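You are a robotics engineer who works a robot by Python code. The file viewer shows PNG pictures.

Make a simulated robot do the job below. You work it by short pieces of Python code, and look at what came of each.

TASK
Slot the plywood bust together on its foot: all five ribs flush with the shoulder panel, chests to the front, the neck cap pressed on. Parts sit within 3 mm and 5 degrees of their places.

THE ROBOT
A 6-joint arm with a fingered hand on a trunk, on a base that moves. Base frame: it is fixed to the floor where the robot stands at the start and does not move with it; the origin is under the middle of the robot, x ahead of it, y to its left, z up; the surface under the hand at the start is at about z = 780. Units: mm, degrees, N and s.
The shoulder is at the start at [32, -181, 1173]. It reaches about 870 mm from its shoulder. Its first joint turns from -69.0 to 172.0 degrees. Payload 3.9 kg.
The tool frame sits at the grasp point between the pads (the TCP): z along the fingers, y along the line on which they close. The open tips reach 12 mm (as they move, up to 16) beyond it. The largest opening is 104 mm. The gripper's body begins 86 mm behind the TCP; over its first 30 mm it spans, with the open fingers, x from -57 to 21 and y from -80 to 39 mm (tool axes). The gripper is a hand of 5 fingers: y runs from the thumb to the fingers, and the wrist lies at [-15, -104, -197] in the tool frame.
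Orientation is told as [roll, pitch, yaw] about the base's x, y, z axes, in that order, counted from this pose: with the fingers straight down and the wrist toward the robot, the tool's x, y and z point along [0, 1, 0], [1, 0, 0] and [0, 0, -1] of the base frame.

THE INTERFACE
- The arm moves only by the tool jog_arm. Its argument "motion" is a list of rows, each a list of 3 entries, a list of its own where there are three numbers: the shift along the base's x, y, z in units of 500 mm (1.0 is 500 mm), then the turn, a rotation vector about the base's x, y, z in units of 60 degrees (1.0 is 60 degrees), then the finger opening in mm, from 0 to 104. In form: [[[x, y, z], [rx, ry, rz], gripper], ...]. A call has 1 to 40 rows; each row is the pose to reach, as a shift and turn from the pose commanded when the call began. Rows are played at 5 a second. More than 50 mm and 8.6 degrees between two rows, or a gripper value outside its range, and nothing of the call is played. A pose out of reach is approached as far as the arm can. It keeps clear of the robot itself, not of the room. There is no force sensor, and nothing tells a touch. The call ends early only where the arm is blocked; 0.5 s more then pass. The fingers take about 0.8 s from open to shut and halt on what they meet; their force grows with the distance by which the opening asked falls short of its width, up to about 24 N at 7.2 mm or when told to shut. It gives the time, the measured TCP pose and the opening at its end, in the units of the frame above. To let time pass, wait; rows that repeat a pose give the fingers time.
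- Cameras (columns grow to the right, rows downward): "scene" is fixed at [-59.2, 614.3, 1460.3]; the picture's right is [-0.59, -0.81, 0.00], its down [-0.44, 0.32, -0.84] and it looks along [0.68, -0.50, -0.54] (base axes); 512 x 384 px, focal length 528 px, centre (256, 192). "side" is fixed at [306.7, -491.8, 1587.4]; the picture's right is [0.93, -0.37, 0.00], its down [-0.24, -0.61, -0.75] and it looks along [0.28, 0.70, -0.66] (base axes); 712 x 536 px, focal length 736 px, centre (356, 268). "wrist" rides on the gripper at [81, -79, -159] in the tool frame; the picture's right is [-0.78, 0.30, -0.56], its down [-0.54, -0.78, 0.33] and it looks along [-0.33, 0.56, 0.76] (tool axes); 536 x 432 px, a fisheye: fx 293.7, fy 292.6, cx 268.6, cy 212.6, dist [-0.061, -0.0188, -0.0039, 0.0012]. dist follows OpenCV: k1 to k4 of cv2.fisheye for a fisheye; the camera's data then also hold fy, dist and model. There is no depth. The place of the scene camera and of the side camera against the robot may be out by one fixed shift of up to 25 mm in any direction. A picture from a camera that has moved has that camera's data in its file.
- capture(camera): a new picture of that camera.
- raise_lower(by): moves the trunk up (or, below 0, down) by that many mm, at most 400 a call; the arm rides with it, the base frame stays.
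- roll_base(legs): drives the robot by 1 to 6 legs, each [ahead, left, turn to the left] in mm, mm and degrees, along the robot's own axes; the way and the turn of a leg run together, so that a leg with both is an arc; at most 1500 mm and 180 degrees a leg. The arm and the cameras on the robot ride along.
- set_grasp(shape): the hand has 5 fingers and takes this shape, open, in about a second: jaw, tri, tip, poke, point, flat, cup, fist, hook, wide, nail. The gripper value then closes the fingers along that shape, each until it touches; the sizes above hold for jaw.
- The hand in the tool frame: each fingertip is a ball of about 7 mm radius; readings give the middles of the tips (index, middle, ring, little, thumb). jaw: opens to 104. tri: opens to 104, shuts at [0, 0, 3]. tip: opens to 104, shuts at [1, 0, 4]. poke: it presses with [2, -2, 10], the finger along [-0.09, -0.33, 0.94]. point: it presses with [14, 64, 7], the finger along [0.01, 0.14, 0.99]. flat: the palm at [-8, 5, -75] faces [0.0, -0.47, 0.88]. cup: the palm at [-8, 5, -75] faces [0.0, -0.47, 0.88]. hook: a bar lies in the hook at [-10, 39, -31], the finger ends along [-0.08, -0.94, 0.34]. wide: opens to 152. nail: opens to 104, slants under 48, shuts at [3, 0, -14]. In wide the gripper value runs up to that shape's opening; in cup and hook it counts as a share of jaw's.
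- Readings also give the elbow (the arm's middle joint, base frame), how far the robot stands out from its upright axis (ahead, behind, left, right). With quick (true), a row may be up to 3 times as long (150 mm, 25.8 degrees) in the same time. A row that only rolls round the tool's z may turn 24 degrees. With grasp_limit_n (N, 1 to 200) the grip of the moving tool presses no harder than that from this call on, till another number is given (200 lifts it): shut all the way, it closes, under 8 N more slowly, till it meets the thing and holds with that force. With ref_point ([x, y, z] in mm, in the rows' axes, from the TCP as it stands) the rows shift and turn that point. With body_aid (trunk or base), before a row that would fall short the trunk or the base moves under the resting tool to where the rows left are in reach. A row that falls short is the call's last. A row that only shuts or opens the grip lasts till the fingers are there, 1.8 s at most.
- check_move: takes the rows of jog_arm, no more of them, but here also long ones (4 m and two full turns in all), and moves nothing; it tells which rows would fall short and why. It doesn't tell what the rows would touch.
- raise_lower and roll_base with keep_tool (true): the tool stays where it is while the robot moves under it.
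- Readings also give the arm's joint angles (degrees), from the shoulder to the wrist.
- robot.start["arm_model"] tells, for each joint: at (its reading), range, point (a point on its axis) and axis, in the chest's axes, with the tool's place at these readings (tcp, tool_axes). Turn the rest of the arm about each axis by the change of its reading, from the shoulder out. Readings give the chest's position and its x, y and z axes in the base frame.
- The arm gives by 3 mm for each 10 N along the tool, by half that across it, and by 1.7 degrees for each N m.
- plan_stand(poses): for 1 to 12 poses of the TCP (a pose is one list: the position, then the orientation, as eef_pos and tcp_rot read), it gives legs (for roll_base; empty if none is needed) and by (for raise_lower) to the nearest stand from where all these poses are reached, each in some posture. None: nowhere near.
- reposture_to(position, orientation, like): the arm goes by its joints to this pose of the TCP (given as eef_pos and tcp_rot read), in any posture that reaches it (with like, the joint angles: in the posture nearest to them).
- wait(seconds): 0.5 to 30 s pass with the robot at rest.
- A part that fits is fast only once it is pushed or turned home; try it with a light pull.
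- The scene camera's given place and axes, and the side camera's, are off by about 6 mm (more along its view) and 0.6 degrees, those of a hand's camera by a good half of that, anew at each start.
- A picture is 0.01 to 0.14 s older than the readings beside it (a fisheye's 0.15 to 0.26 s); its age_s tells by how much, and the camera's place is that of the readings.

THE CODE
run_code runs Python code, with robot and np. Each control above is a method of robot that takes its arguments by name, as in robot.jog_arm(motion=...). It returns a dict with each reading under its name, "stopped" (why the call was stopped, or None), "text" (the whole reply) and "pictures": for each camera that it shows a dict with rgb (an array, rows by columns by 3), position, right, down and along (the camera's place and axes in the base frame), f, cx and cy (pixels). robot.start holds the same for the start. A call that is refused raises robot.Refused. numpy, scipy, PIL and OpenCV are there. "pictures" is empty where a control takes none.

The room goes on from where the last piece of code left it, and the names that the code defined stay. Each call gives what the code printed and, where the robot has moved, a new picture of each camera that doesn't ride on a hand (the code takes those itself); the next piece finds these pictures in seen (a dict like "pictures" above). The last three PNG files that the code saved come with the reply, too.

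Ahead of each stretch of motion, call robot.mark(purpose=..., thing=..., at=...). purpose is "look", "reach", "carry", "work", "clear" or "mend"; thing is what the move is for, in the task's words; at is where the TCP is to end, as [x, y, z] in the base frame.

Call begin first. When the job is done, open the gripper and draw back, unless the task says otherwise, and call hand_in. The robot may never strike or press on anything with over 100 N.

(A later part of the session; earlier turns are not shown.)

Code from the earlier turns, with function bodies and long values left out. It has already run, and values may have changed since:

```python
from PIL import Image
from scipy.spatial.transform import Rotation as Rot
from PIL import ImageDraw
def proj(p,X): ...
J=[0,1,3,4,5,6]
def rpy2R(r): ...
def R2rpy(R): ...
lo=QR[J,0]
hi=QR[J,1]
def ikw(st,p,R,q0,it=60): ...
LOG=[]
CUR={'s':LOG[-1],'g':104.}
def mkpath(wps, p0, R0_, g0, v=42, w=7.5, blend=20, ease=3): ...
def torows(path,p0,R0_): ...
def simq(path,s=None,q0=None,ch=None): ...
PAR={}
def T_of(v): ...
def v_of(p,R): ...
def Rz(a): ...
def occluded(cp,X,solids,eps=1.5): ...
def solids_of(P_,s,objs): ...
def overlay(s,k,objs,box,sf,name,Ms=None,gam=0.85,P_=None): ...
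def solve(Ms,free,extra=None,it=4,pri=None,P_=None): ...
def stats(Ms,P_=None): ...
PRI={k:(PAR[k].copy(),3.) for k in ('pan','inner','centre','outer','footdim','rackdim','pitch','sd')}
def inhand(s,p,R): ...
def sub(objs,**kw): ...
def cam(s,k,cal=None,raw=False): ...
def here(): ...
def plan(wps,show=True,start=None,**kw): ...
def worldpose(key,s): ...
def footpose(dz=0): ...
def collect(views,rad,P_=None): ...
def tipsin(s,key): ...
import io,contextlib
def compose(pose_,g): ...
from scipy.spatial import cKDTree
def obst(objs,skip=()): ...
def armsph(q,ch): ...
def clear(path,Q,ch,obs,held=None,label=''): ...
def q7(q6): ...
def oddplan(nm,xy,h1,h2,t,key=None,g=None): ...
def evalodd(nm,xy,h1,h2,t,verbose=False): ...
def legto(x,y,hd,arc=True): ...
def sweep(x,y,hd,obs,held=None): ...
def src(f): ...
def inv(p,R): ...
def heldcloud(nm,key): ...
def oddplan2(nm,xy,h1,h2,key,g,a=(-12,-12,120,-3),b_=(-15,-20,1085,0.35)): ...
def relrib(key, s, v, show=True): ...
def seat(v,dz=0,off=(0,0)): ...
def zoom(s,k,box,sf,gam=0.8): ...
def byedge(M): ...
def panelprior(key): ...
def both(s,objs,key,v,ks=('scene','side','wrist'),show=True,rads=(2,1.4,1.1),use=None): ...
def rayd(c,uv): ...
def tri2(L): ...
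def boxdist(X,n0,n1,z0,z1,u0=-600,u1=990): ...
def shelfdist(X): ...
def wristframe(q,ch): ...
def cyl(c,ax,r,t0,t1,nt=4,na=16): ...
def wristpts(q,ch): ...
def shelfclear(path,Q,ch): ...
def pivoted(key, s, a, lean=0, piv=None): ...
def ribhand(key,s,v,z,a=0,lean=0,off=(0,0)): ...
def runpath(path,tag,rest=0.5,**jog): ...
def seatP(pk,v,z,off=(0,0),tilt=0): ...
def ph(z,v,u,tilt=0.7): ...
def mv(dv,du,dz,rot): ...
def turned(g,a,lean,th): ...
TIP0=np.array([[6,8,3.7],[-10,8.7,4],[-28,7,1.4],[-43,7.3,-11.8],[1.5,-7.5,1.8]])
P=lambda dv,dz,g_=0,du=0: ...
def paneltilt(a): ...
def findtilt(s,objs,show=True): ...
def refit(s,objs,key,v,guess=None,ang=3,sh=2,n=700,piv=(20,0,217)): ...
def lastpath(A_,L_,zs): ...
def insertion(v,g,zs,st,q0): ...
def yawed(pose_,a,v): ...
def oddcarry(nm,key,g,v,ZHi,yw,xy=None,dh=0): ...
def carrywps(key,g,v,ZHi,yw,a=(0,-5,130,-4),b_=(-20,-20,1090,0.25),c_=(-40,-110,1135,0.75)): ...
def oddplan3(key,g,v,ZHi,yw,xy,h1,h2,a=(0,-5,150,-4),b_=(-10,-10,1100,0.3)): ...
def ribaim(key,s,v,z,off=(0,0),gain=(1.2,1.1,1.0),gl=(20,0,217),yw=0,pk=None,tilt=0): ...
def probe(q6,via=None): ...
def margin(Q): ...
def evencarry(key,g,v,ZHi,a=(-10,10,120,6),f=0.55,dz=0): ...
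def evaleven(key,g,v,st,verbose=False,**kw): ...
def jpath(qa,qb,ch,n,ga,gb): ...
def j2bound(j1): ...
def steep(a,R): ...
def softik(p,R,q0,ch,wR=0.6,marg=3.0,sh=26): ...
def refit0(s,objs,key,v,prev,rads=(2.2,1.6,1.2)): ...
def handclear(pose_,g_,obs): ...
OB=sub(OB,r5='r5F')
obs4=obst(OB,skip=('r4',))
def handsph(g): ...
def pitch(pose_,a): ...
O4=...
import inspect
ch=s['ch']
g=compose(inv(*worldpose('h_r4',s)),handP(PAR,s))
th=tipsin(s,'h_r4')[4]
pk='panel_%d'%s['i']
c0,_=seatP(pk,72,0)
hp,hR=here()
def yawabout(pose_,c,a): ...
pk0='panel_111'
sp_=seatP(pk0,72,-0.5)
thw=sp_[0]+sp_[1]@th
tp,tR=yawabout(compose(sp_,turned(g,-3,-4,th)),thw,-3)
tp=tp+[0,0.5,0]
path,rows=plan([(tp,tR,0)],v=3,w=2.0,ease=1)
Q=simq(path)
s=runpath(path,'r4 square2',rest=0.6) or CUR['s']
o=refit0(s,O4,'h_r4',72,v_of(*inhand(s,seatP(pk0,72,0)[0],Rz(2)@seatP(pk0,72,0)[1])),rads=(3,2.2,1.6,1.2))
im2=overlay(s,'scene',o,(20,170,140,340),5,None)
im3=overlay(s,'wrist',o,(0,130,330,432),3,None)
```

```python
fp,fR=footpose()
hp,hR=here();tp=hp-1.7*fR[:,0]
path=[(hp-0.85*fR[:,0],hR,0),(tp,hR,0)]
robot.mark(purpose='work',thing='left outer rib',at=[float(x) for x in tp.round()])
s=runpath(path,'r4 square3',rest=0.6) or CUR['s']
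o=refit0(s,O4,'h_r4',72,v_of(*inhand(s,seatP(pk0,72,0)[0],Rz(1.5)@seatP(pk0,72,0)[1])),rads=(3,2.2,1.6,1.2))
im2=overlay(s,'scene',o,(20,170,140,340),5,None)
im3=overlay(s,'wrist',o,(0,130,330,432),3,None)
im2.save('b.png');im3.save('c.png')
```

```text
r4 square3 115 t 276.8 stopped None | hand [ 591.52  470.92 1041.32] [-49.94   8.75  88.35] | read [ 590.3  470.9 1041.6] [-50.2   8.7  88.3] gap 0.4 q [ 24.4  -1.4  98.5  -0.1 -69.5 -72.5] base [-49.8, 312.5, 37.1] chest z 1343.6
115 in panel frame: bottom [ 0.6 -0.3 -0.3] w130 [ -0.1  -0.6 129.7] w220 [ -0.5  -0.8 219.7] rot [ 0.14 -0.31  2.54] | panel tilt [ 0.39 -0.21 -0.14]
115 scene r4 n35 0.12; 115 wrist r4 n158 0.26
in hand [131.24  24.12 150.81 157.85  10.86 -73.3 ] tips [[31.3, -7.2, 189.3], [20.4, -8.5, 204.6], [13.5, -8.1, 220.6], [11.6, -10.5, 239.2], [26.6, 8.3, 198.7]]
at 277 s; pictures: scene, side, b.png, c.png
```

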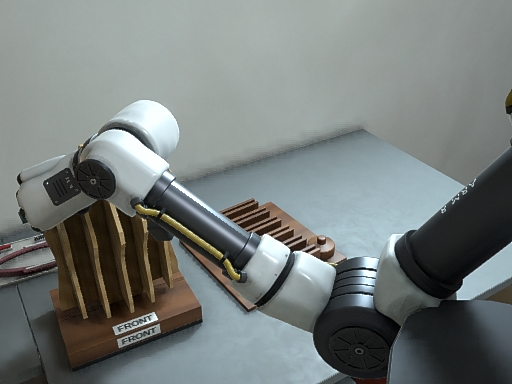

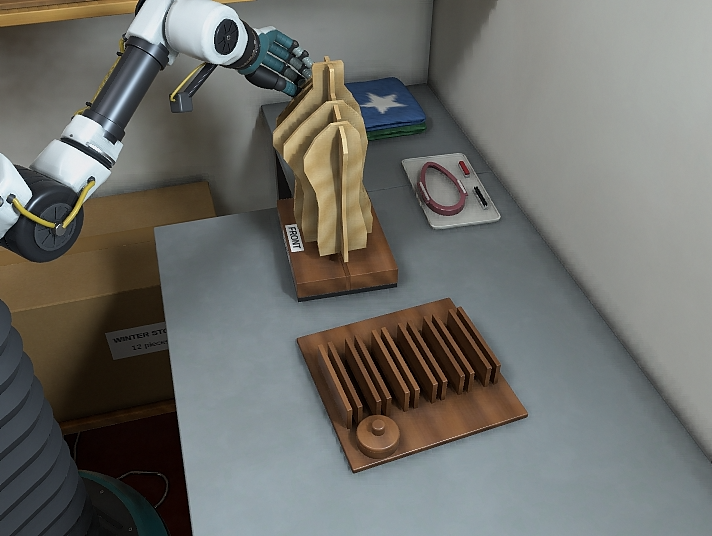

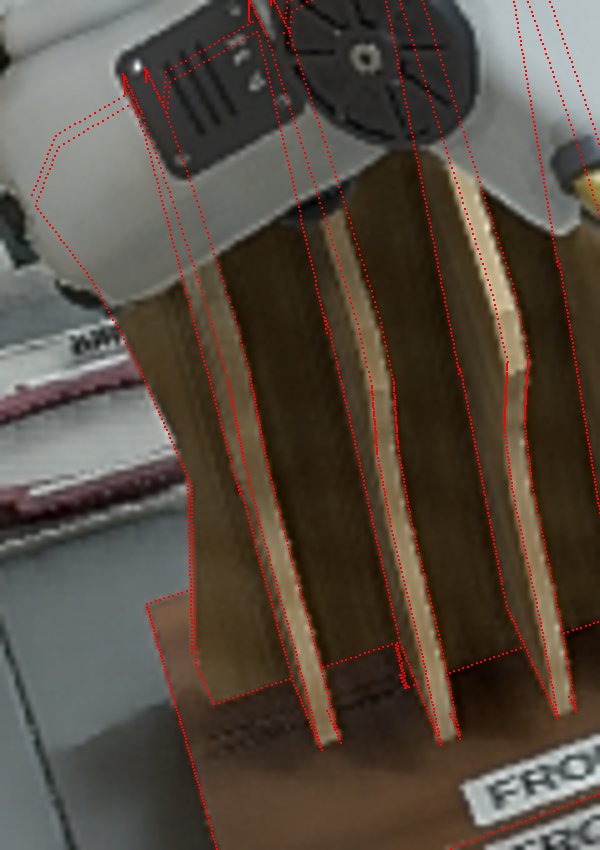

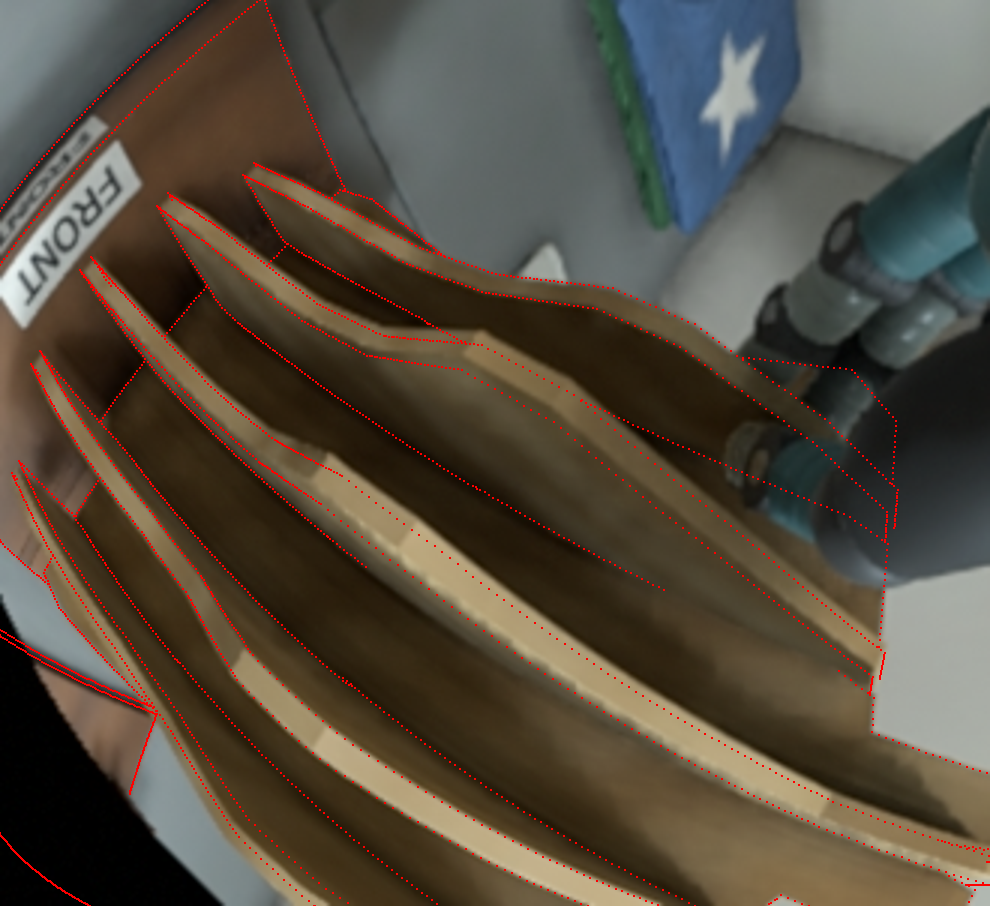

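```python
def capview(s,k,c0=(535.3,8,805),half=45,sf=8):
    c=cam(s,k,PAR['cal']);u=proj(c,np.array([c0],float))[0]
    d=np.linalg.norm(np.array(c0)-c['position']);f=c['f'] if 'f' in c else c['fx']
    r=int(half*f/d)+1
    return u,d,r
cands=[]
for s_ in LOG:
    try:
        u,d,r=capview(s_,'wrist')
        if 20<u[0]<516 and 20<u[1]<412 and d<520: cands.append((s_['i'],s_['tag'],u.round().tolist(),round(d)))
    except Exception as e: pass
for c_ in cands: print(c_)
```

```text
(10, 'panel lifted', [162.0, 409.0], 518)
(11, 'panel settled', [162.0, 410.0], 517)
(55, 'r1 at grasp', [388.0, 351.0], 353)
(56, 'r1 gripped', [384.0, 350.0], 352)
(88, 'r2 at grasp', [103.0, 274.0], 355)
(96, 'turned to rack', [28.0, 263.0], 415)
(105, 'r4 at grasp', [100.0, 349.0], 365)
at 277 s; pictures: none, as the robot has not moved
```

```python
def crop(s,k,c0,half,size=420,gam=0.8):
    c=cam(s,k);u=proj(c,np.array([c0],float))[0];d=np.linalg.norm(np.array(c0)-c['position']);f={'wrist':293,'scene':528,'side':736}[k]
    r=int(half*f/d)+1;x,y=int(u[0]),int(u[1]);box=(x-r,y-r,x+r,y+r)
    a=(255*(c['rgb']/255.)**gam).astype(np.uint8);im=Image.fromarray(a).crop(box).resize((size,size),Image.BICUBIC);return im,box,size/(2*r)
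c0=(535.3,8,805)
views=[(LOG[115],'side'),(LOG[109],'side'),(LOG[107],'scene'),(LOG[112],'scene'),(LOG[55],'wrist'),(LOG[88],'wrist'),(LOG[105],'wrist'),(LOG[96],'wrist')]
W=Image.new('RGB',(4*400,2*400))
for i,(s_,k) in enumerate(views):
    im,box,sf=crop(s_,k,c0,48,400);W.paste(im,(400*(i%4),400*(i//4)))
W.save('a.png')
```

```text
at 277 s; pictures: a.png
```

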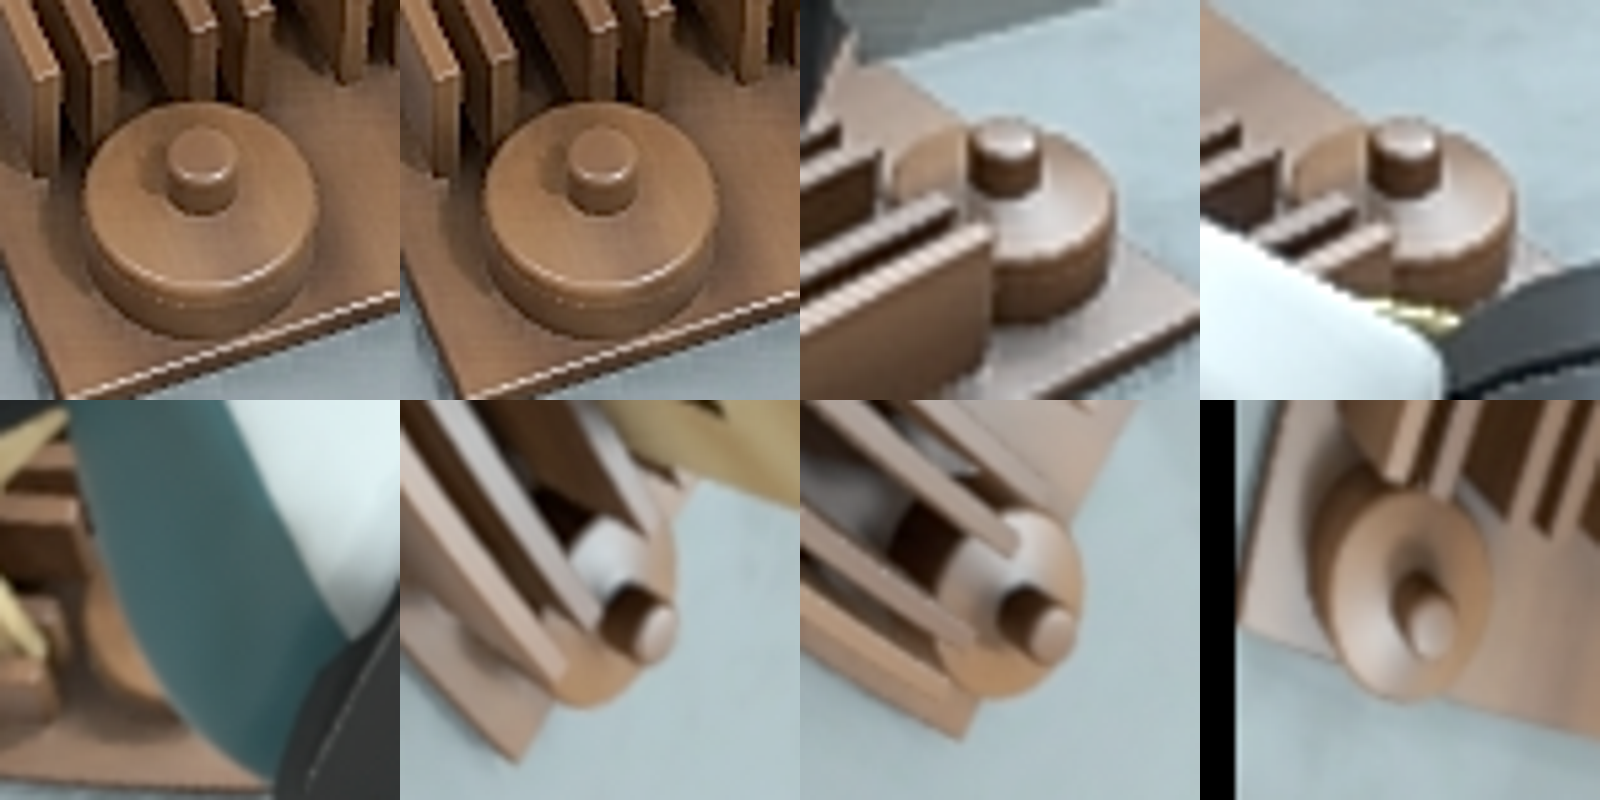

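```python
from scipy.ndimage import map_coordinates, gaussian_filter
from scipy.optimize import minimize, least_squares
def capcurves(p,R,dims,cpos,n=72):
    # p: centre of the cap's bottom; dims: R1,h1,R2,h2 (h2 = knob top above the bottom)
    R1,h1,R2,h2=dims;cl=R.T@(cpos-p);a0=np.arctan2(cl[1],cl[0]);out={}
    def circ(r,z,a): return np.c_[r*np.cos(a),r*np.sin(a),np.full(len(a),z)]
    full=a0+np.linspace(-np.pi,np.pi,n,endpoint=False);half=a0+np.linspace(-1.45,1.45,n//2)
    out['top']=circ(R1,h1,full) if cl[2]>h1 else circ(R1,h1,half)
    out['bot']=circ(R1,0,half) if cl[2]>0 else circ(R1,0,full)
    out['ktop']=circ(R2,h2,full[::2]);out['kbot']=circ(R2,h1,half[::2])
    d=np.hypot(cl[0],cl[1])
    for nm,r,za,zb in (('s',R1,0,h1),('k',R2,h1,h2)):
        if d>r*1.2:
            for sg in (1,-1):
                a=a0+sg*np.arccos(r/d);z=np.linspace(za+1.5,zb-1.5,8);out[nm+('L' if sg>0 else 'R')]=np.c_[np.full(8,r*np.cos(a)),np.full(8,r*np.sin(a)),z]
    return {k:p+X@R.T for k,X in out.items()}
def capdraw(s,k,p,R,dims,half=48,size=400,gam=0.8,extra=None,ctr=None):
    c=cam(s,k);im,box,sf=crop(s,k,p+R@[0,0,18] if ctr is None else ctr,half,size,gam);d=ImageDraw.Draw(im)
    for X in list(capcurves(p,R,dims,c['position']).values())+(extra or []):
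        for u,v in (proj(c,X)-box[:2])*sf: d.rectangle([u-.6,v-.6,u+.6,v+.6],fill=(255,0,0))
    return im
pc=np.array([535.3,8,787.]);dims=[27.5,22,8,36]
W=Image.new('RGB',(4*400,2*400))
for i,(s_,k) in enumerate(views): W.paste(capdraw(s_,k,pc,np.eye(3),dims),(400*(i%4),400*(i//4)))
W.save('a.png')
```

```text
at 277 s; pictures: a.png
```

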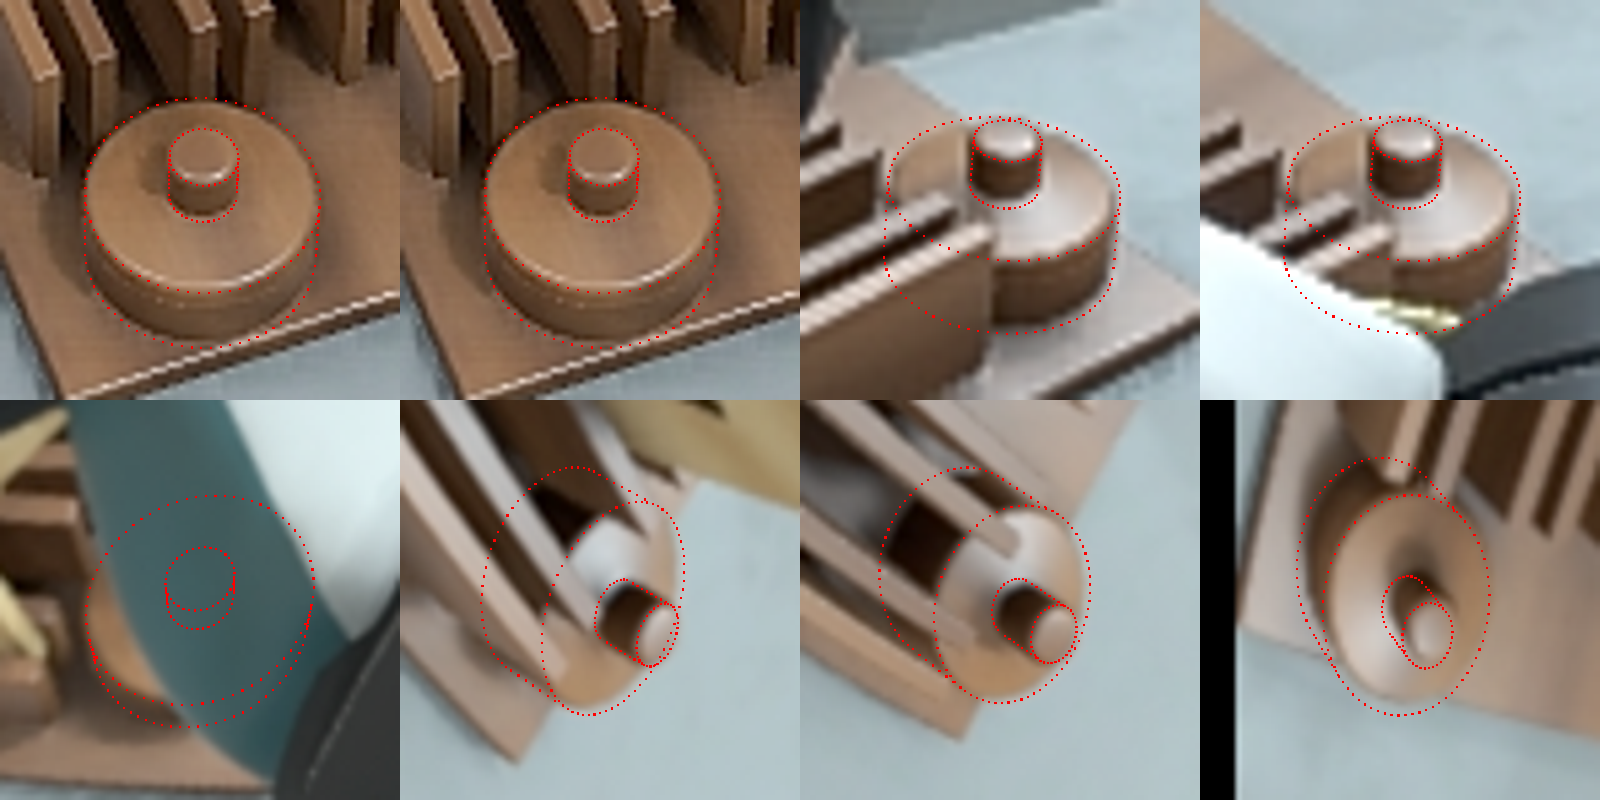

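```python
def edgefind(rgb,U,N,rad,sig=0.6):
    g=gaussian_filter(np.sqrt(rgb.astype(float)),(sig,sig,0));t=np.arange(-rad-0.5,rad+0.51,0.25)
    P=U[:,None,:]+t[None,:,None]*N[:,None,:]
    V=np.stack([map_coordinates(g[...,c],[P[...,1]-PIXOFF,P[...,0]-PIXOFF],order=1,mode='nearest') for c in range(3)],-1)
    D=np.linalg.norm(V[:,4:]-V[:,:-4],axis=-1);tt=t[2:-2];j=D.argmax(1);ok=(j>0)&(j<len(tt)-1);jj=np.clip(j,1,len(tt)-2);i=np.arange(len(U))
    a,b,c_=D[i,jj-1],D[i,jj],D[i,jj+1];off=tt[jj]+0.25*0.5*(a-c_)/np.minimum(a-2*b+c_,-1e-9)
    return off,b*ok
```

```text
at 277 s; pictures: none, as the robot has not moved
```

```python
PIXOFF=0.5
def capmeas(s,k,p,R,dims,rad,mask=None,names=None,thr=0.25):
    c=cam(s,k);C=capcurves(p,R,dims,c['position']);out={}
    for nm,X in C.items():
        if names and nm not in names: continue
        U=proj(c,X);T=np.gradient(U,axis=0);T/=np.linalg.norm(T,axis=1,keepdims=True)+1e-9;N=np.c_[-T[:,1],T[:,0]]
        off,w=edgefind(c['rgb'],U,N,rad);ok=w>thr
        if mask is not None: ok&=mask(s,k,X,U,nm)
        out[nm]=(ok,U+off[:,None]*N,N,np.minimum(1,w/1.2))
    return out
def capres(s,k,p,R,dims,M):
    c=cam(s,k);C=capcurves(p,R,dims,c['position']);r=[]
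    for nm,(ok,T,N,w) in M.items():
        if nm in C and len(C[nm])==len(ok): r.append((((proj(c,C[nm])-T)*N).sum(1)*w)[ok])
    return np.concatenate(r)
def rackmask(s,k,X,U,nm):
    c=cam(s,k);sol=solids_of(PAR,s,[o_ for o_ in OB if o_[0]=='rack']);return ~occluded(c['position'],X,sol[:1])
vs=[(LOG[i],'side') for i in (107,109,112,115)]+[(LOG[107],'scene'),(LOG[112],'scene'),(LOG[88],'wrist'),(LOG[105],'wrist'),(LOG[96],'wrist')]
x=np.r_[535.3,8,788.5,27,20.5,8,35]
for rad in (1.6,1.3,1.0,1.0):
    Ms_=[capmeas(s_,k,x[:3],np.eye(3),x[3:],rad,rackmask) for s_,k in vs]
    wts=[0.5]*4+[0.8,0.5,0.4,0.4,0.3]
    f=lambda x: np.concatenate([w*capres(s_,k,x[:3],np.eye(3),x[3:],M) for (s_,k),M,w in zip(vs,Ms_,wts)])
    r=least_squares(f,x,loss='soft_l1',f_scale=0.15);x=r.x;print(x.round(2),np.median(np.abs(r.fun)).round(3),len(r.fun))
pc=x[:3].copy();dims=x[3:].copy()
W=Image.new('RGB',(3*530,2*530))
for i,(s_,k) in enumerate([vs[j] for j in (0,4,5,6,7,8)]): W.paste(capdraw(s_,k,pc,np.eye(3),dims,40,530),(530*(i%3),530*(i//3)))
W.save('a.png')
print(PAR['rack8'])
```

```text
[534.94   8.13 788.49  26.76  20.16   7.71  35.23] 0.144 1496
[534.89   8.11 788.34  26.72  20.34   7.72  35.43] 0.141 1468
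[534.84   8.07 788.43  26.74  20.19   7.81  35.41] 0.111 1336
[534.82   8.06 788.45  26.74  20.14   7.85  35.44] 0.105 1308
[616.74  99.25 786.07  -0.3 ]
at 277 s; pictures: a.png
```

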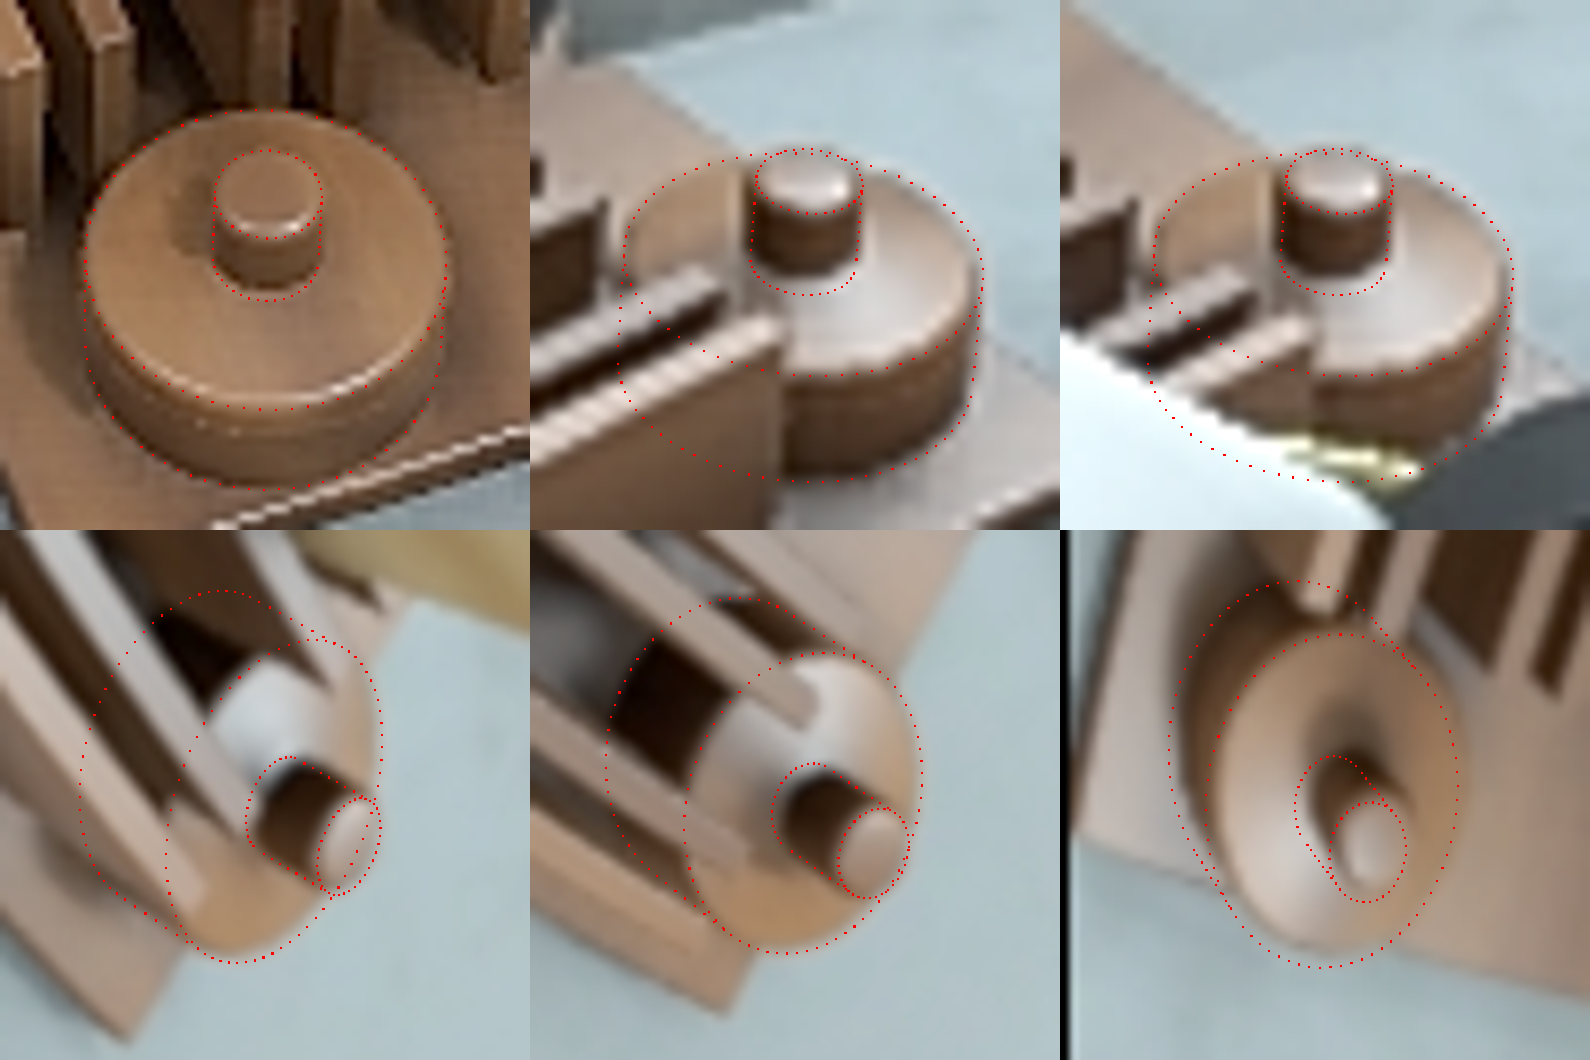

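```python
print(lo,hi)
# tips at several openings
seen_=set()
for s_ in LOG:
    g_=round(s_['gap']/3)
    if g_ not in seen_ and s_['gap']<80: seen_.add(g_);print(s_['i'],s_['tag'],s_['gap'],np.array(s_['tips']).round(1).tolist())
```

```text
[ -66.  -23.    2. -164. -115. -172.] [170. 147. 144. 164. 115. 172.]
5 panel pre 37.0 [[6.6, 25.4, 4.0], [-10.8, 25.1, 3.3], [-27.3, 25.2, -0.2], [-42.8, 28.1, -11.9], [0.2, -26.4, 3.0]]
6 panel closed 0.1 [[4.5, 4.5, 4.1], [-11.0, 4.4, 2.7], [-28.0, 1.0, 1.2], [-43.1, 1.7, -11.5], [-0.1, -5.2, 2.1]]
7 panel eased 11.0 [[4.7, 9.0, 3.8], [-12.5, 9.7, 2.9], [-27.2, 6.1, 0.9], [-42.1, 8.0, -12.0], [-0.1, -10.7, 0.9]]
8 panel eased2 24.2 [[6.8, 18.1, 3.1], [-10.8, 17.8, 3.7], [-28.2, 17.3, 0.2], [-42.6, 21.7, -12.2], [0.2, -21.6, 3.4]]
9 panel regrip 9.8 [[6.9, 9.5, 3.0], [-10.6, 10.9, 3.0], [-27.4, 11.4, -0.3], [-42.9, 9.7, -11.9], [1.1, -5.6, 0.0]]
10 panel lifted 6.8 [[7.4, 11.2, 3.7], [-9.5, 10.8, 2.6], [-28.6, 10.1, -1.1], [-42.7, 8.2, -12.4], [2.0, -3.8, 0.5]]
53 panel released 33.4 [[6.5, 24.3, 3.5], [-11.4, 23.8, 4.1], [-26.9, 25.0, 0.1], [-42.7, 26.4, -12.9], [0.2, -24.6, 3.1]]
55 r1 at grasp 21.3 [[5.8, 16.6, 3.4], [-10.7, 16.9, 4.2], [-28.6, 18.5, 0.7], [-41.8, 20.1, -11.8], [-0.2, -18.0, 3.3]]
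57 r1 lifted 4.3 [[6.1, 7.9, 4.0], [-10.8, 8.1, 2.6], [-27.3, 7.2, 1.8], [-41.9, 7.1, -11.5], [1.9, -8.2, 1.9]]
70 hung 19.3 [[5.4, 16.9, 4.5], [-10.9, 16.9, 3.8], [-27.9, 18.0, -1.2], [-43.2, 19.7, -11.8], [-0.1, -17.5, 3.0]]
at 277 s; pictures: none, as the robot has not moved
```

```python
ch=s['ch'];print(ch[0].round(1))
NECK=np.array([612.8,392.4,1121.5])
def bestik(p,R,ch,seeds):
    out=[]
    for q0 in seeds:
        q,ok=ikw(ch,p,R,q7(q0),100)
        if ok and not any(np.abs(q-o_).max()<3 for o_ in out): out.append(q)
    return out
seeds=[np.array(s['q'])[J],[20,10,100,0,-100,0],[20,30,80,-40,-90,30],[0,20,60,0,-40,0],[20,40,80,-60,-80,-60],[-20,10,80,-30,-40,0]]
for yaw in range(-60,121,20):
    R=rpy2R([0,0,yaw]);row=[]
    for p in ([534.8,8.1,823],NECK+[0,0,20],NECK+[0,0,50]):
        qs=bestik(np.array(p,float),R,ch,seeds)
        qs=sorted(qs,key=lambda q:-margin(np.r_[q[J],1][None]))
        row.append(' '.join('%s m%d'%(q[J].round().astype(int).tolist(),margin(np.r_[q[J],1][None])) for q in qs[:1]))
    print(yaw,' | '.join(row))
```

```text
[ -74.6  293.1 1343.6]
-60 [-9, 40, 81, 3, -78, 101] m35 | [59, 1, 56, -40, -114, 79] m1 | 
-40 [-19, 45, 86, 6, -64, 91] m32 | [53, 1, 69, -37, -108, 60] m6 | [56, 1, 69, -38, -110, 58] m4
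-20 [-27, 51, 87, 9, -47, 80] m31 | [48, 3, 80, -28, -104, 42] m11 | [52, 3, 80, -29, -107, 40] m8
0 [-32, 56, 86, 17, -30, 64] m32 | [45, 8, 88, -14, -102, 26] m13 | [49, 8, 88, -15, -105, 25] m10
20 [-34, 61, 84, 43, -18, 29] m32 | [43, 13, 93, 3, -100, 13] m14 | [47, 13, 93, 3, -104, 12] m11
40 [-29, 66, 79, 97, -23, -35] m36 | [43, 20, 93, 22, -99, -1] m15 | [47, 20, 93, 22, -103, -1] m11
60 [-16, 63, 65, 111, -45, -71] m35 | [46, 24, 89, 38, -100, -17] m15 | [49, 24, 89, 38, -103, -16] m11
80 [2, 58, 49, 103, -68, -93] m24 | [51, 26, 80, 50, -103, -35] m11 | [54, 26, 80, 50, -107, -34] m8
100  | [58, 25, 66, 54, -110, -56] m4 | [62, 25, 66, 54, -113, -55] m2
120  |  |
at 277 s; pictures: none, as the robot has not moved
```

```python
s=CUR['s'];PAR['r4F']=v_of(*worldpose('h_r4',s))
print(OB)
OB=sub(OB,r4='r4F');obsAll=obst(OB) if len(inspect.signature(obst).parameters)>=1 else None
print(obsAll.keys())
hp,hR=here();fp,fR=footpose()
dirn=-0.72*fR[:,1]+0.69*fR[:,2]
path=[(hp,hR,14)]+mkpath([(hp+dirn*45,hR,14),(hp+dirn*45+np.array([-55,-12,22.]),hR,22)],hp,hR,14,v=26,w=5,ease=3,blend=12)
Q=simq(path);print(len(path),margin(Q),shelfclear(path,Q,ch).min(0),Q[-1].round())
for P_ in path: print(P_[0].round(),round(P_[2]),handclear(P_[:2],P_[2],obsAll))
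```

```text
[('foot', 'foot'), ('rack', 'rack8'), ('panel', 'panelF'), ('r1', 'r1F'), ('r2', 'r2F'), ('r3', 'r3F'), ('r4', 'r48'), ('r5', 'r5F')]
dict_keys(['foot', 'rack', 'panel', 'r1', 'r2', 'r3', 'r4', 'r5'])
8 -6.34887141124299 [ 64.63 262.77] [ 20. -13. 117. -10. -83. -78.   1.]
[ 591.  470. 1040.] 14 {'panel': 6.1, 'r1': 3.5, 'r4': -0.3}
[ 586.  470. 1045.] 14 {'panel': 11.3, 'r1': 6.6, 'r4': -0.5}
[ 576.  472. 1055.] 14 {'panel': 23.7, 'r1': 13.2, 'r4': 5.1}
[ 561.  474. 1069.] 14 {'r1': 23.6, 'r4': 24.6}
[ 542.  471. 1078.] 16 {}
[ 523.  467. 1086.] 19 {}
[ 511.  464. 1091.] 21 {}
[ 504.  462. 1093.] 22 {}
at 277 s; pictures: none, as the robot has not moved
```

```python
print(Q[:,:6].round().tolist())
CAPR=rpy2R([0,0,-8])
hcap=22.3
# knob centre in the tool frame: x=-2.5, y=0.7 ; tips' lowest point is 10.5 below the TCP
def capgrasp(R,up=0,gapz=1.5): 
    top=pc+[0,0,hcap];return top+[0,0,10.5+gapz+up]-R@np.array([-2.5,0.7,0])
Ppre=capgrasp(CAPR,30)
qP=bestik(Ppre,CAPR,ch,[[-27,50,88,12,-45,72]])[0];print(qP[J].round())
A=hp+dirn*52
qA,ok=ikw(ch,A,hR,np.array(s['q'],float));print(qA[J].round(),ok)
jp=jpath(qA,qP,ch,10,16,36)
Qj=np.array([np.r_[(qA+(qP-qA)*f)[J],1] for f in np.linspace(0,1,11)[1:-1]])
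for P_,q in zip(jp,Qj):
    with contextlib.redirect_stdout(io.StringIO()) as o_: clear([P_],[q],ch,obsAll)
    print(P_[0].round(),R2rpy(P_[1]).round(),o_.getvalue().strip()[:150])
```

```text
[[25.0, -1.0, 98.0, 1.0, -69.0, -72.0], [25.0, -1.0, 99.0, -0.0, -70.0, -72.0], [24.0, -3.0, 101.0, -1.0, -72.0, -73.0], [24.0, -5.0, 105.0, -3.0, -76.0, -73.0], [23.0, -8.0, 109.0, -5.0, -79.0, -74.0], [21.0, -10.0, 113.0, -8.0, -81.0, -76.0], [20.0, -12.0, 116.0, -9.0, -83.0, -77.0], [20.0, -13.0, 117.0, -10.0, -83.0, -78.0]]
[-38.  63.  92.  13. -36.  83.]
[ 24.  -6. 106.  -5. -77. -74.] True
[ 559.  424. 1017.] [-43.   6.  78.] {'hand-r3': (-8.0, 0), 'hand-r1': (-5.8, 0), 'hand-r4': (6.0, 0), 'hand-panel': (23.1, 0), 'hand-r5': (24.4, 0), 'hand-r2': (64.4, 0)}
[559. 371. 966.] [-36.   4.  68.] {'hand-r3': (-5.2, 0), 'hand-r5': (-1.9, 0), 'hand-r1': (9.2, 0), 'hand-panel': (9.5, 0), 'hand-r2': (18.9, 0), 'hand-r4': (45.9, 0)}
[555. 316. 923.] [-31.   2.  57.] {'hand-r5': (-9.5, 0), 'hand-r2': (-9.3, 0), 'hand-panel': (-0.6, 0), 'hand-r3': (19.6, 0), 'hand-r1': (55.7, 0)}
[549. 261. 890.] [-26.   2.  47.] {'hand-r2': (11.8, 0), 'hand-panel': (17.1, 0), 'hand-r5': (38.5, 0), 'hand-foot': (57.0, 0)}
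[543. 207. 866.] [-21.   1.  36.] {'hand-panel': (52.7, 0), 'hand-r2': (59.8, 0), 'hand-foot': (66.0, 0), 'hand-rack': (67.0, 0)}
[537. 157. 850.] [-17.   0.  27.] {'hand-rack': (52.0, 0), 'arm-table': (55.0, 0)}
[533. 111. 842.] [-13.  -0.  17.] {'hand-rack': (44.8, 0), 'arm-table': (47.9, 0)}
[531.  70. 841.] [-9. -1.  9.] {'hand-rack': (44.3, 0), 'arm-table': (47.3, 0)}
[531.  37. 845.] [-4. -1.  0.] {'hand-rack': (48.7, 0), 'arm-table': (51.7, 0)}
at 277 s; pictures: none, as the robot has not moved
```

```python
from scipy.interpolate import CubicSpline
import time
ALLT=cKDTree(np.vstack([T.data for T in obsAll.values()]))
def optpath(qa,qb,ch,T,ga,gb,vias,want=35,ramp=(0.15,0.0),held=None,n=22,marg=7,start_clear=10,end_clear=35):
    ts=np.linspace(0,1,len(vias)+2);tt=np.linspace(0,1,n)
    need=np.minimum(want,np.minimum(start_clear+(want-start_clear)*tt/max(ramp[0],1e-6),end_clear+(want-end_clear)*(1-tt)/max(ramp[1],1e-6)))
    def ev(x,tt=tt):
        sp=CubicSpline(ts,np.vstack([qa[J],x.reshape(-1,6),qb[J]]),bc_type='natural');return sp(tt)
    def f(x):
        Q=ev(x);r=[];Ps=[];Rs=[]
        for q,t,nd in zip(Q,tt,need):
            A_,p,R=armsph(q7(q),ch);H=handsph(ga+(gb-ga)*t);S=np.vstack([A_,np.c_[p+H[:,:3]@R.T,H[:,3]]])
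            if held is not None: S=np.vstack([S,np.c_[p+held[:,:3]@R.T,held[:,3]]])
            d=min((T.query(S[:,:3],distance_upper_bound=200)[0]-S[:,3]).min(),(S[:,2]-S[:,3]).min()-783+10)
            r+=[0.3*max(0,nd-d),0.6*max(0,marg-margin(np.r_[q,1][None]))];Ps.append(p);Rs.append(R)
        Ps=np.array(Ps);RR=Rot.from_matrix(Rs)
        return np.r_[r,(np.diff(Ps,axis=0)/42).ravel(),(np.degrees((RR[1:]*RR[:-1].inv()).as_rotvec())/7.5).ravel(),(np.diff(Q,axis=0)/14).ravel()]
    r=least_squares(f,np.array(vias,float).ravel(),diff_step=None,x_scale=5,max_nfev=25,method='trf',jac=lambda x: np.array([(f(x+0.3*e)-f(x-0.3*e))/0.6 for e in np.eye(len(x))]).T)
    Q=ev(r.x,np.linspace(0,1,15));return [armsph(q7(q),ch)[1:]+(ga+(gb-ga)*t,) for q,t in zip(Q,np.linspace(0,1,15))],Q,r
A=hp+dirn*40;qA,ok=ikw(ch,A,hR,np.array(s['q'],float))
v1=bestik(np.array([480,400,1080.]),rpy2R([-30,0,55]),ch,[qA[J]])[0];v2=bestik(np.array([470,200,950.]),rpy2R([-12,0,20]),ch,[[0,20,110,0,-70,10]])[0]
print(v1[J].round(),v2[J].round())
t0=time.time();wps,Qo,r_=optpath(qA,qP,ch,ALLT,16,36,[v1[J],v2[J]],want=35,ramp=(0.15,0.05),start_clear=15,end_clear=28);print(time.time()-t0,r_.cost)
for P_,q in zip(wps,Qo):
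    with contextlib.redirect_stdout(io.StringIO()) as o_: clear([P_],[q],ch,obsAll)
    print(P_[0].round(),R2rpy(P_[1]).round(),q.round().astype(int).tolist(),round(margin(np.r_[q,1][None])),o_.getvalue().strip()[:80])
```

```text
[ 19. -11. 120. -21. -92. -39.] [-19.  40. 125.   6. -75.  36.]
28.61013698577881 15.271493251696498
[ 563.  474. 1068.] [-50.   9.  88.] [24, -5, 104, -3, -75, -73] 9 {'hand-r1': (21.8, 0), 'hand-r4': (22.6, 0), 'hand-panel': (41.6, 0), 'hand-r3':
[ 548.  447. 1076.] [-47.   7.  82.] [23, -5, 110, -7, -80, -66] 8 {'hand-r1': (26.2, 0), 'hand-r3': (33.4, 0), 'hand-r4': (34.4, 0), 'hand-panel':
[ 532.  418. 1082.] [-44.   5.  74.] [21, -5, 114, -10, -84, -58] 7 {'hand-r1': (34.0, 0), 'hand-r3': (35.2, 0), 'hand-panel': (48.9, 0), 'hand-r5':
[ 518.  389. 1082.] [-40.   3.  66.] [18, -3, 119, -13, -87, -50] 8 {'hand-r3': (35.2, 0), 'hand-r5': (47.9, 0), 'hand-r1': (49.0, 0), 'hand-panel':
[ 506.  358. 1075.] [-37.   1.  58.] [15, -1, 122, -15, -89, -41] 8 {'hand-r5': (38.5, 0), 'hand-r3': (41.7, 0), 'hand-r2': (56.7, 0), 'hand-panel':
[ 499.  327. 1062.] [-34.   0.  50.] [11, 3, 124, -15, -90, -30] 7 {'hand-r5': (35.7, 0), 'hand-r2': (42.4, 0), 'hand-r3': (53.3, 0), 'hand-panel':
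[ 497.  295. 1042.] [-31.  -1.  42.] [7, 8, 124, -14, -89, -18] 7 {'hand-r2': (34.7, 0), 'hand-r5': (42.1, 0), 'hand-panel': (56.8, 0), 'hand-r3':
[ 499.  262. 1017.] [-29.  -2.  34.] [1, 15, 123, -12, -86, -5] 7 {'hand-r2': (35.9, 0), 'hand-panel': (54.3, 0), 'hand-r5': (57.9, 0)}
[504. 229. 990.] [-26.  -3.  28.] [-5, 23, 121, -10, -82, 8] 9 {'hand-r2': (55.8, 0), 'hand-panel': (61.8, 0)}
[509. 196. 960.] [-23.  -3.  22.] [-11, 30, 118, -6, -77, 22] 11 {}
[514. 163. 930.] [-20.  -3.  16.] [-16, 38, 114, -3, -70, 35] 13 {}
[518. 128. 901.] [-15.  -3.  11.] [-22, 44, 109, 1, -63, 47] 17 {}
[522.  90. 877.] [-10.  -2.   5.] [-27, 51, 104, 5, -54, 60] 20 {}
[527.  51. 860.] [-5. -1. -1.] [-33, 57, 98, 9, -45, 72] 24 {'hand-rack': (63.4, 0), 'arm-table': (66.4, 0)}
[535.  11. 853.] [-0.  0. -8.] [-38, 63, 92, 13, -36, 83] 28 {'hand-rack': (56.2, 0), 'arm-table': (59.2, 0)}
at 277 s; pictures: none, as the robot has not moved
```

```python
wl=[(hp+dirn*20,hR,16)]+[(p,R,g) for p,R,g in wps]
pth=mkpath(wl,hp,hR,16,v=38,w=7.2,ease=4,blend=10)
path=[(hp,hR,16)]+pth
Q=simq(path);print(len(path),margin(Q),shelfclear(path,Q,ch).min(0),Q[-1].round())
for P_ in path[:6]: print(P_[0].round(),round(P_[2]),handclear(P_[:2],P_[2],obsAll))
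clear(path[5:],Q[5:],ch,obsAll)
rows=torows(path,hp,hR);print(robot.check_move(motion=rows)['text'])
```

```text
22 6.652336734902595 [ 66.19 280.56] [-38.  63.  92.  13. -36.  83.   1.]
[ 591.  470. 1040.] 16 {'panel': 6.1, 'r1': 3.2, 'r4': 0.7}
[ 585.  471. 1047.] 16 {'panel': 13.3, 'r1': 7.3, 'r4': 0.4}
[ 571.  473. 1059.] 16 {'r1': 15.8, 'r4': 11.4}
[ 556.  462. 1071.] 17 {'r1': 19.6}
[ 543.  438. 1078.] 18 {}
[ 531.  415. 1082.] 19 {}
 {'hand-r2': (34.5, 5), 'hand-r3': (34.5, 1), 'hand-r5': (34.8, 4), 'hand-r1': (35.0, 0), 'hand-panel': (49.1, 0), 'hand-rack': (56.2, 16), 'hand-r4': (57.6, 0), 'arm-table': (59.2, 16)}
every row is in reach
fingertips at the last pose, as now bent (base frame): [[543.0, 18.0, 847.0], [539.0, 1.0, 848.0], [533.0, -16.0, 853.0], [531.0, -31.0, 864.0], [525.0, 14.0, 849.0]]
at 277 s; pictures: scene, side
```

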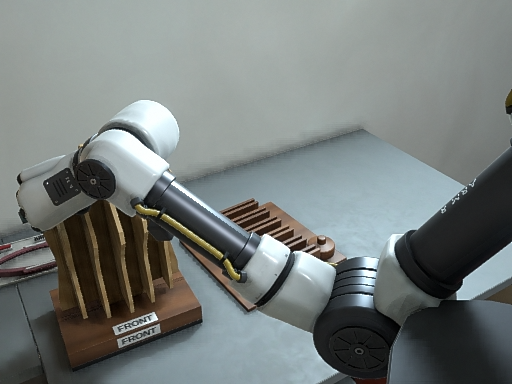

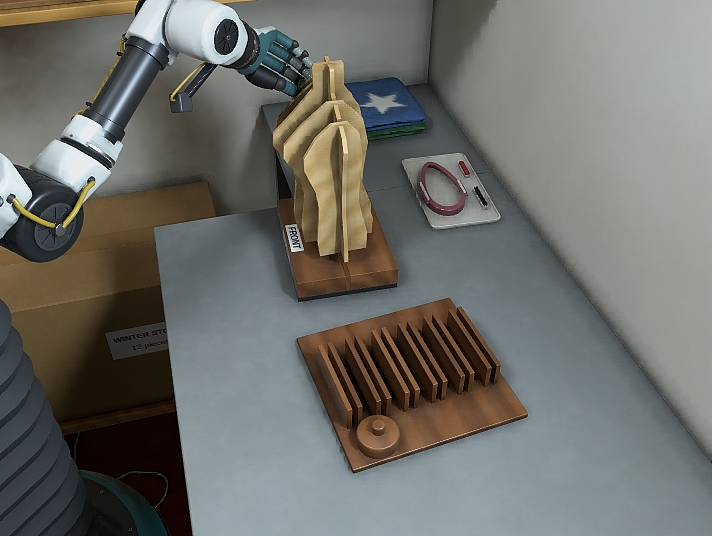

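```python
robot.mark(purpose='clear',thing='left outer rib',at=[float(x) for x in A.round()])
path=[(hp,hR,16)]+mkpath([(A,hR,16)],hp,hR,16,v=22,w=7,ease=2)
s=runpath(path,'r4 released',rest=0.5) or CUR['s']
def checkall(s,ks=('scene','side','wrist'),rads=(2.2,1.6,1.2,1.0),extra=[]):
    i=s['i'];pk='panel_%d'%i
    objs=findtilt(s,OB,False);VV={'r4':72,'r1':36,'r3':0,'r5':-36,'r2':-72};keys=[]
    for n,v in VV.items():
        k='%s_%d'%(n,i);PAR[k]=v_of(*seatP(pk,v,0));keys.append(k);objs=sub(objs,**{n:k})
    return objs,keys,VV
```

```text
r4 released 116 t 279.7 stopped None | hand [ 565.22  474.85 1067.12] [-49.9    8.73  88.33] | read [ 564.   475.1 1069.2] [-49.8   8.7  88.4] gap 14.6 q [ 24.1  -5.4 105.   -3.6 -75.8 -73.5] base [-49.8, 312.5, 37.1] chest z 1345.2
at 280 s; pictures: scene, side
```

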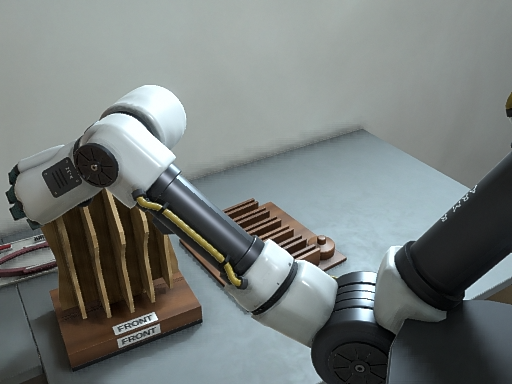

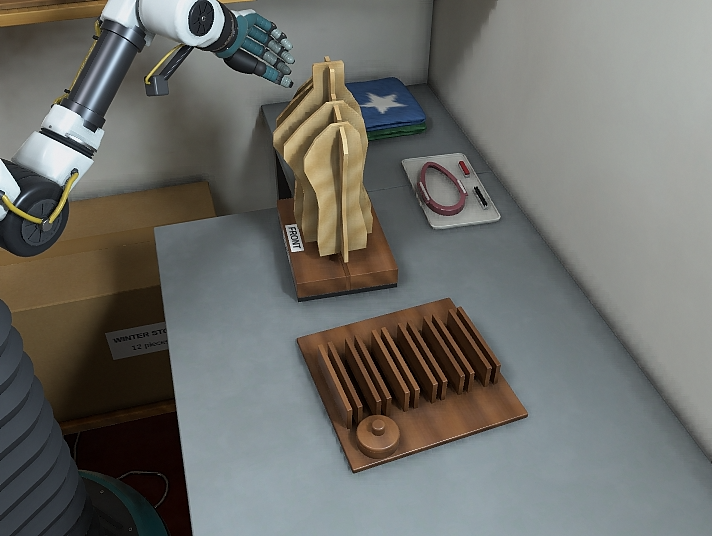

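```python
VV={'r4':72,'r1':36,'r3':0,'r5':-36,'r2':-72}
def ribprior(k,pk,v):
    def f(P_):
        pp,pR=T_of(P_[pk]);p,R=T_of(P_[k]);b=pR.T@(p+R@[0,0,60]-pp)+[v,0,-60];e=np.degrees(Rot.from_matrix(pR.T@R@Rz(90)).as_rotvec())
        return np.r_[b/[.5,.5,3],e/[1,.4,6]]
    return (f,[k,pk])
def checkall(s,ks=('scene','side','wrist'),rads=(2.2,1.6,1.2,1.0),prev=None,use=None):
    i=s['i'];pk='panel_%d'%i;objs=findtilt(s,OB,False);keys=[]
    for n,v in VV.items():
        k='%s_%d'%(n,i);PAR[k]=v_of(*seatP(pk,v,0)) if prev is None else PAR['%s_%d'%(n,prev)].copy();keys.append(k);objs=sub(objs,**{n:k})
    for rad in rads:
        Ms=collect([(s,k,objs,use or ['foot','panel']+list(VV)) for k in ks],rad)
        sv=solve(Ms,keys+[pk]+(['d_%d'%i] if 'wrist' in ks else []),[panelprior(pk)]+[ribprior(k,pk,v) for k,v in zip(keys,VV.values())],3,PRI)
    pp,pR=T_of(PAR[pk]);fp,fR=footpose()
    print('panel in foot',(fR.T@(pp-fp)).round(1),'tilt',np.degrees(Rot.from_matrix(fR.T@pR).as_rotvec()).round(2))
    for k,(n,v) in zip(keys,VV.items()):
        p,R=T_of(PAR[k]);f=lambda w:(pR.T@(p+R@[0,0,w]-pp)+[v,0,-w]).round(1)
        print(n,'bottom',f(0),'w220',f(220),'rot',np.degrees(Rot.from_matrix(pR.T@R@Rz(90)).as_rotvec()).round(2),'sd',sv[k].round(2)[[2,5]])
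    return objs,Ms
oA,Ms=checkall(s);stats(Ms)
overlay(s,'side',oA,(260,40,410,310),4,'a.png');overlay(s,'wrist',oA,(0,130,330,432),3,'c.png')
```

```text
panel in foot [ 0.5 -0.5 20.7] tilt [ 0.31 -0.01 -0.16]
r4 bottom [0.2 0.2 0.1] w220 [ 0.  -0.9  0.1] rot [ 0.28 -0.06  1.48] sd [0.52 0.38]
r1 bottom [-0.2  0.   0. ] w220 [-0.2 -0.8  0. ] rot [0.21 0.01 0.02] sd [0.39 0.14]
r3 bottom [-0.3 -0.1  0.5] w220 [-0.5 -1.7  0.5] rot [ 0.42 -0.04  0.13] sd [0.47 0.12]
r5 bottom [ 0.2 -0.1 -0. ] w220 [ 0.3  0.  -0. ] rot [-0.02  0.04  0.23] sd [0.15 0.12]
r2 bottom [0.5 0.3 0.1] w220 [ 0.8 -1.7  0.1] rot [0.52 0.06 2.63] sd [0.19 0.32]
116 scene foot n79 0.25; 116 scene panel n97 0.17; 116 scene r1 n83 0.13; 116 scene r2 n40 0.14; 116 scene r3 n93 0.15; 116 scene r4 n38 0.09; 116 scene r5 n75 0.16; 116 side foot n124 0.47; 116 side panel n136 0.28; 116 side r2 n85 0.15; 116 side r3 n30 0.39; 116 side r5 n74 0.23; 116 wrist foot n46 0.24; 116 wrist panel n206 0.25; 116 wrist r1 n208 0.19; 116 wrist r2 n138 0.14; 116 wrist r3 n201 0.26; 116 wrist r4 n132 0.18; 116 wrist r5 n213 0.19
at 280 s; pictures: a.png, c.png
```

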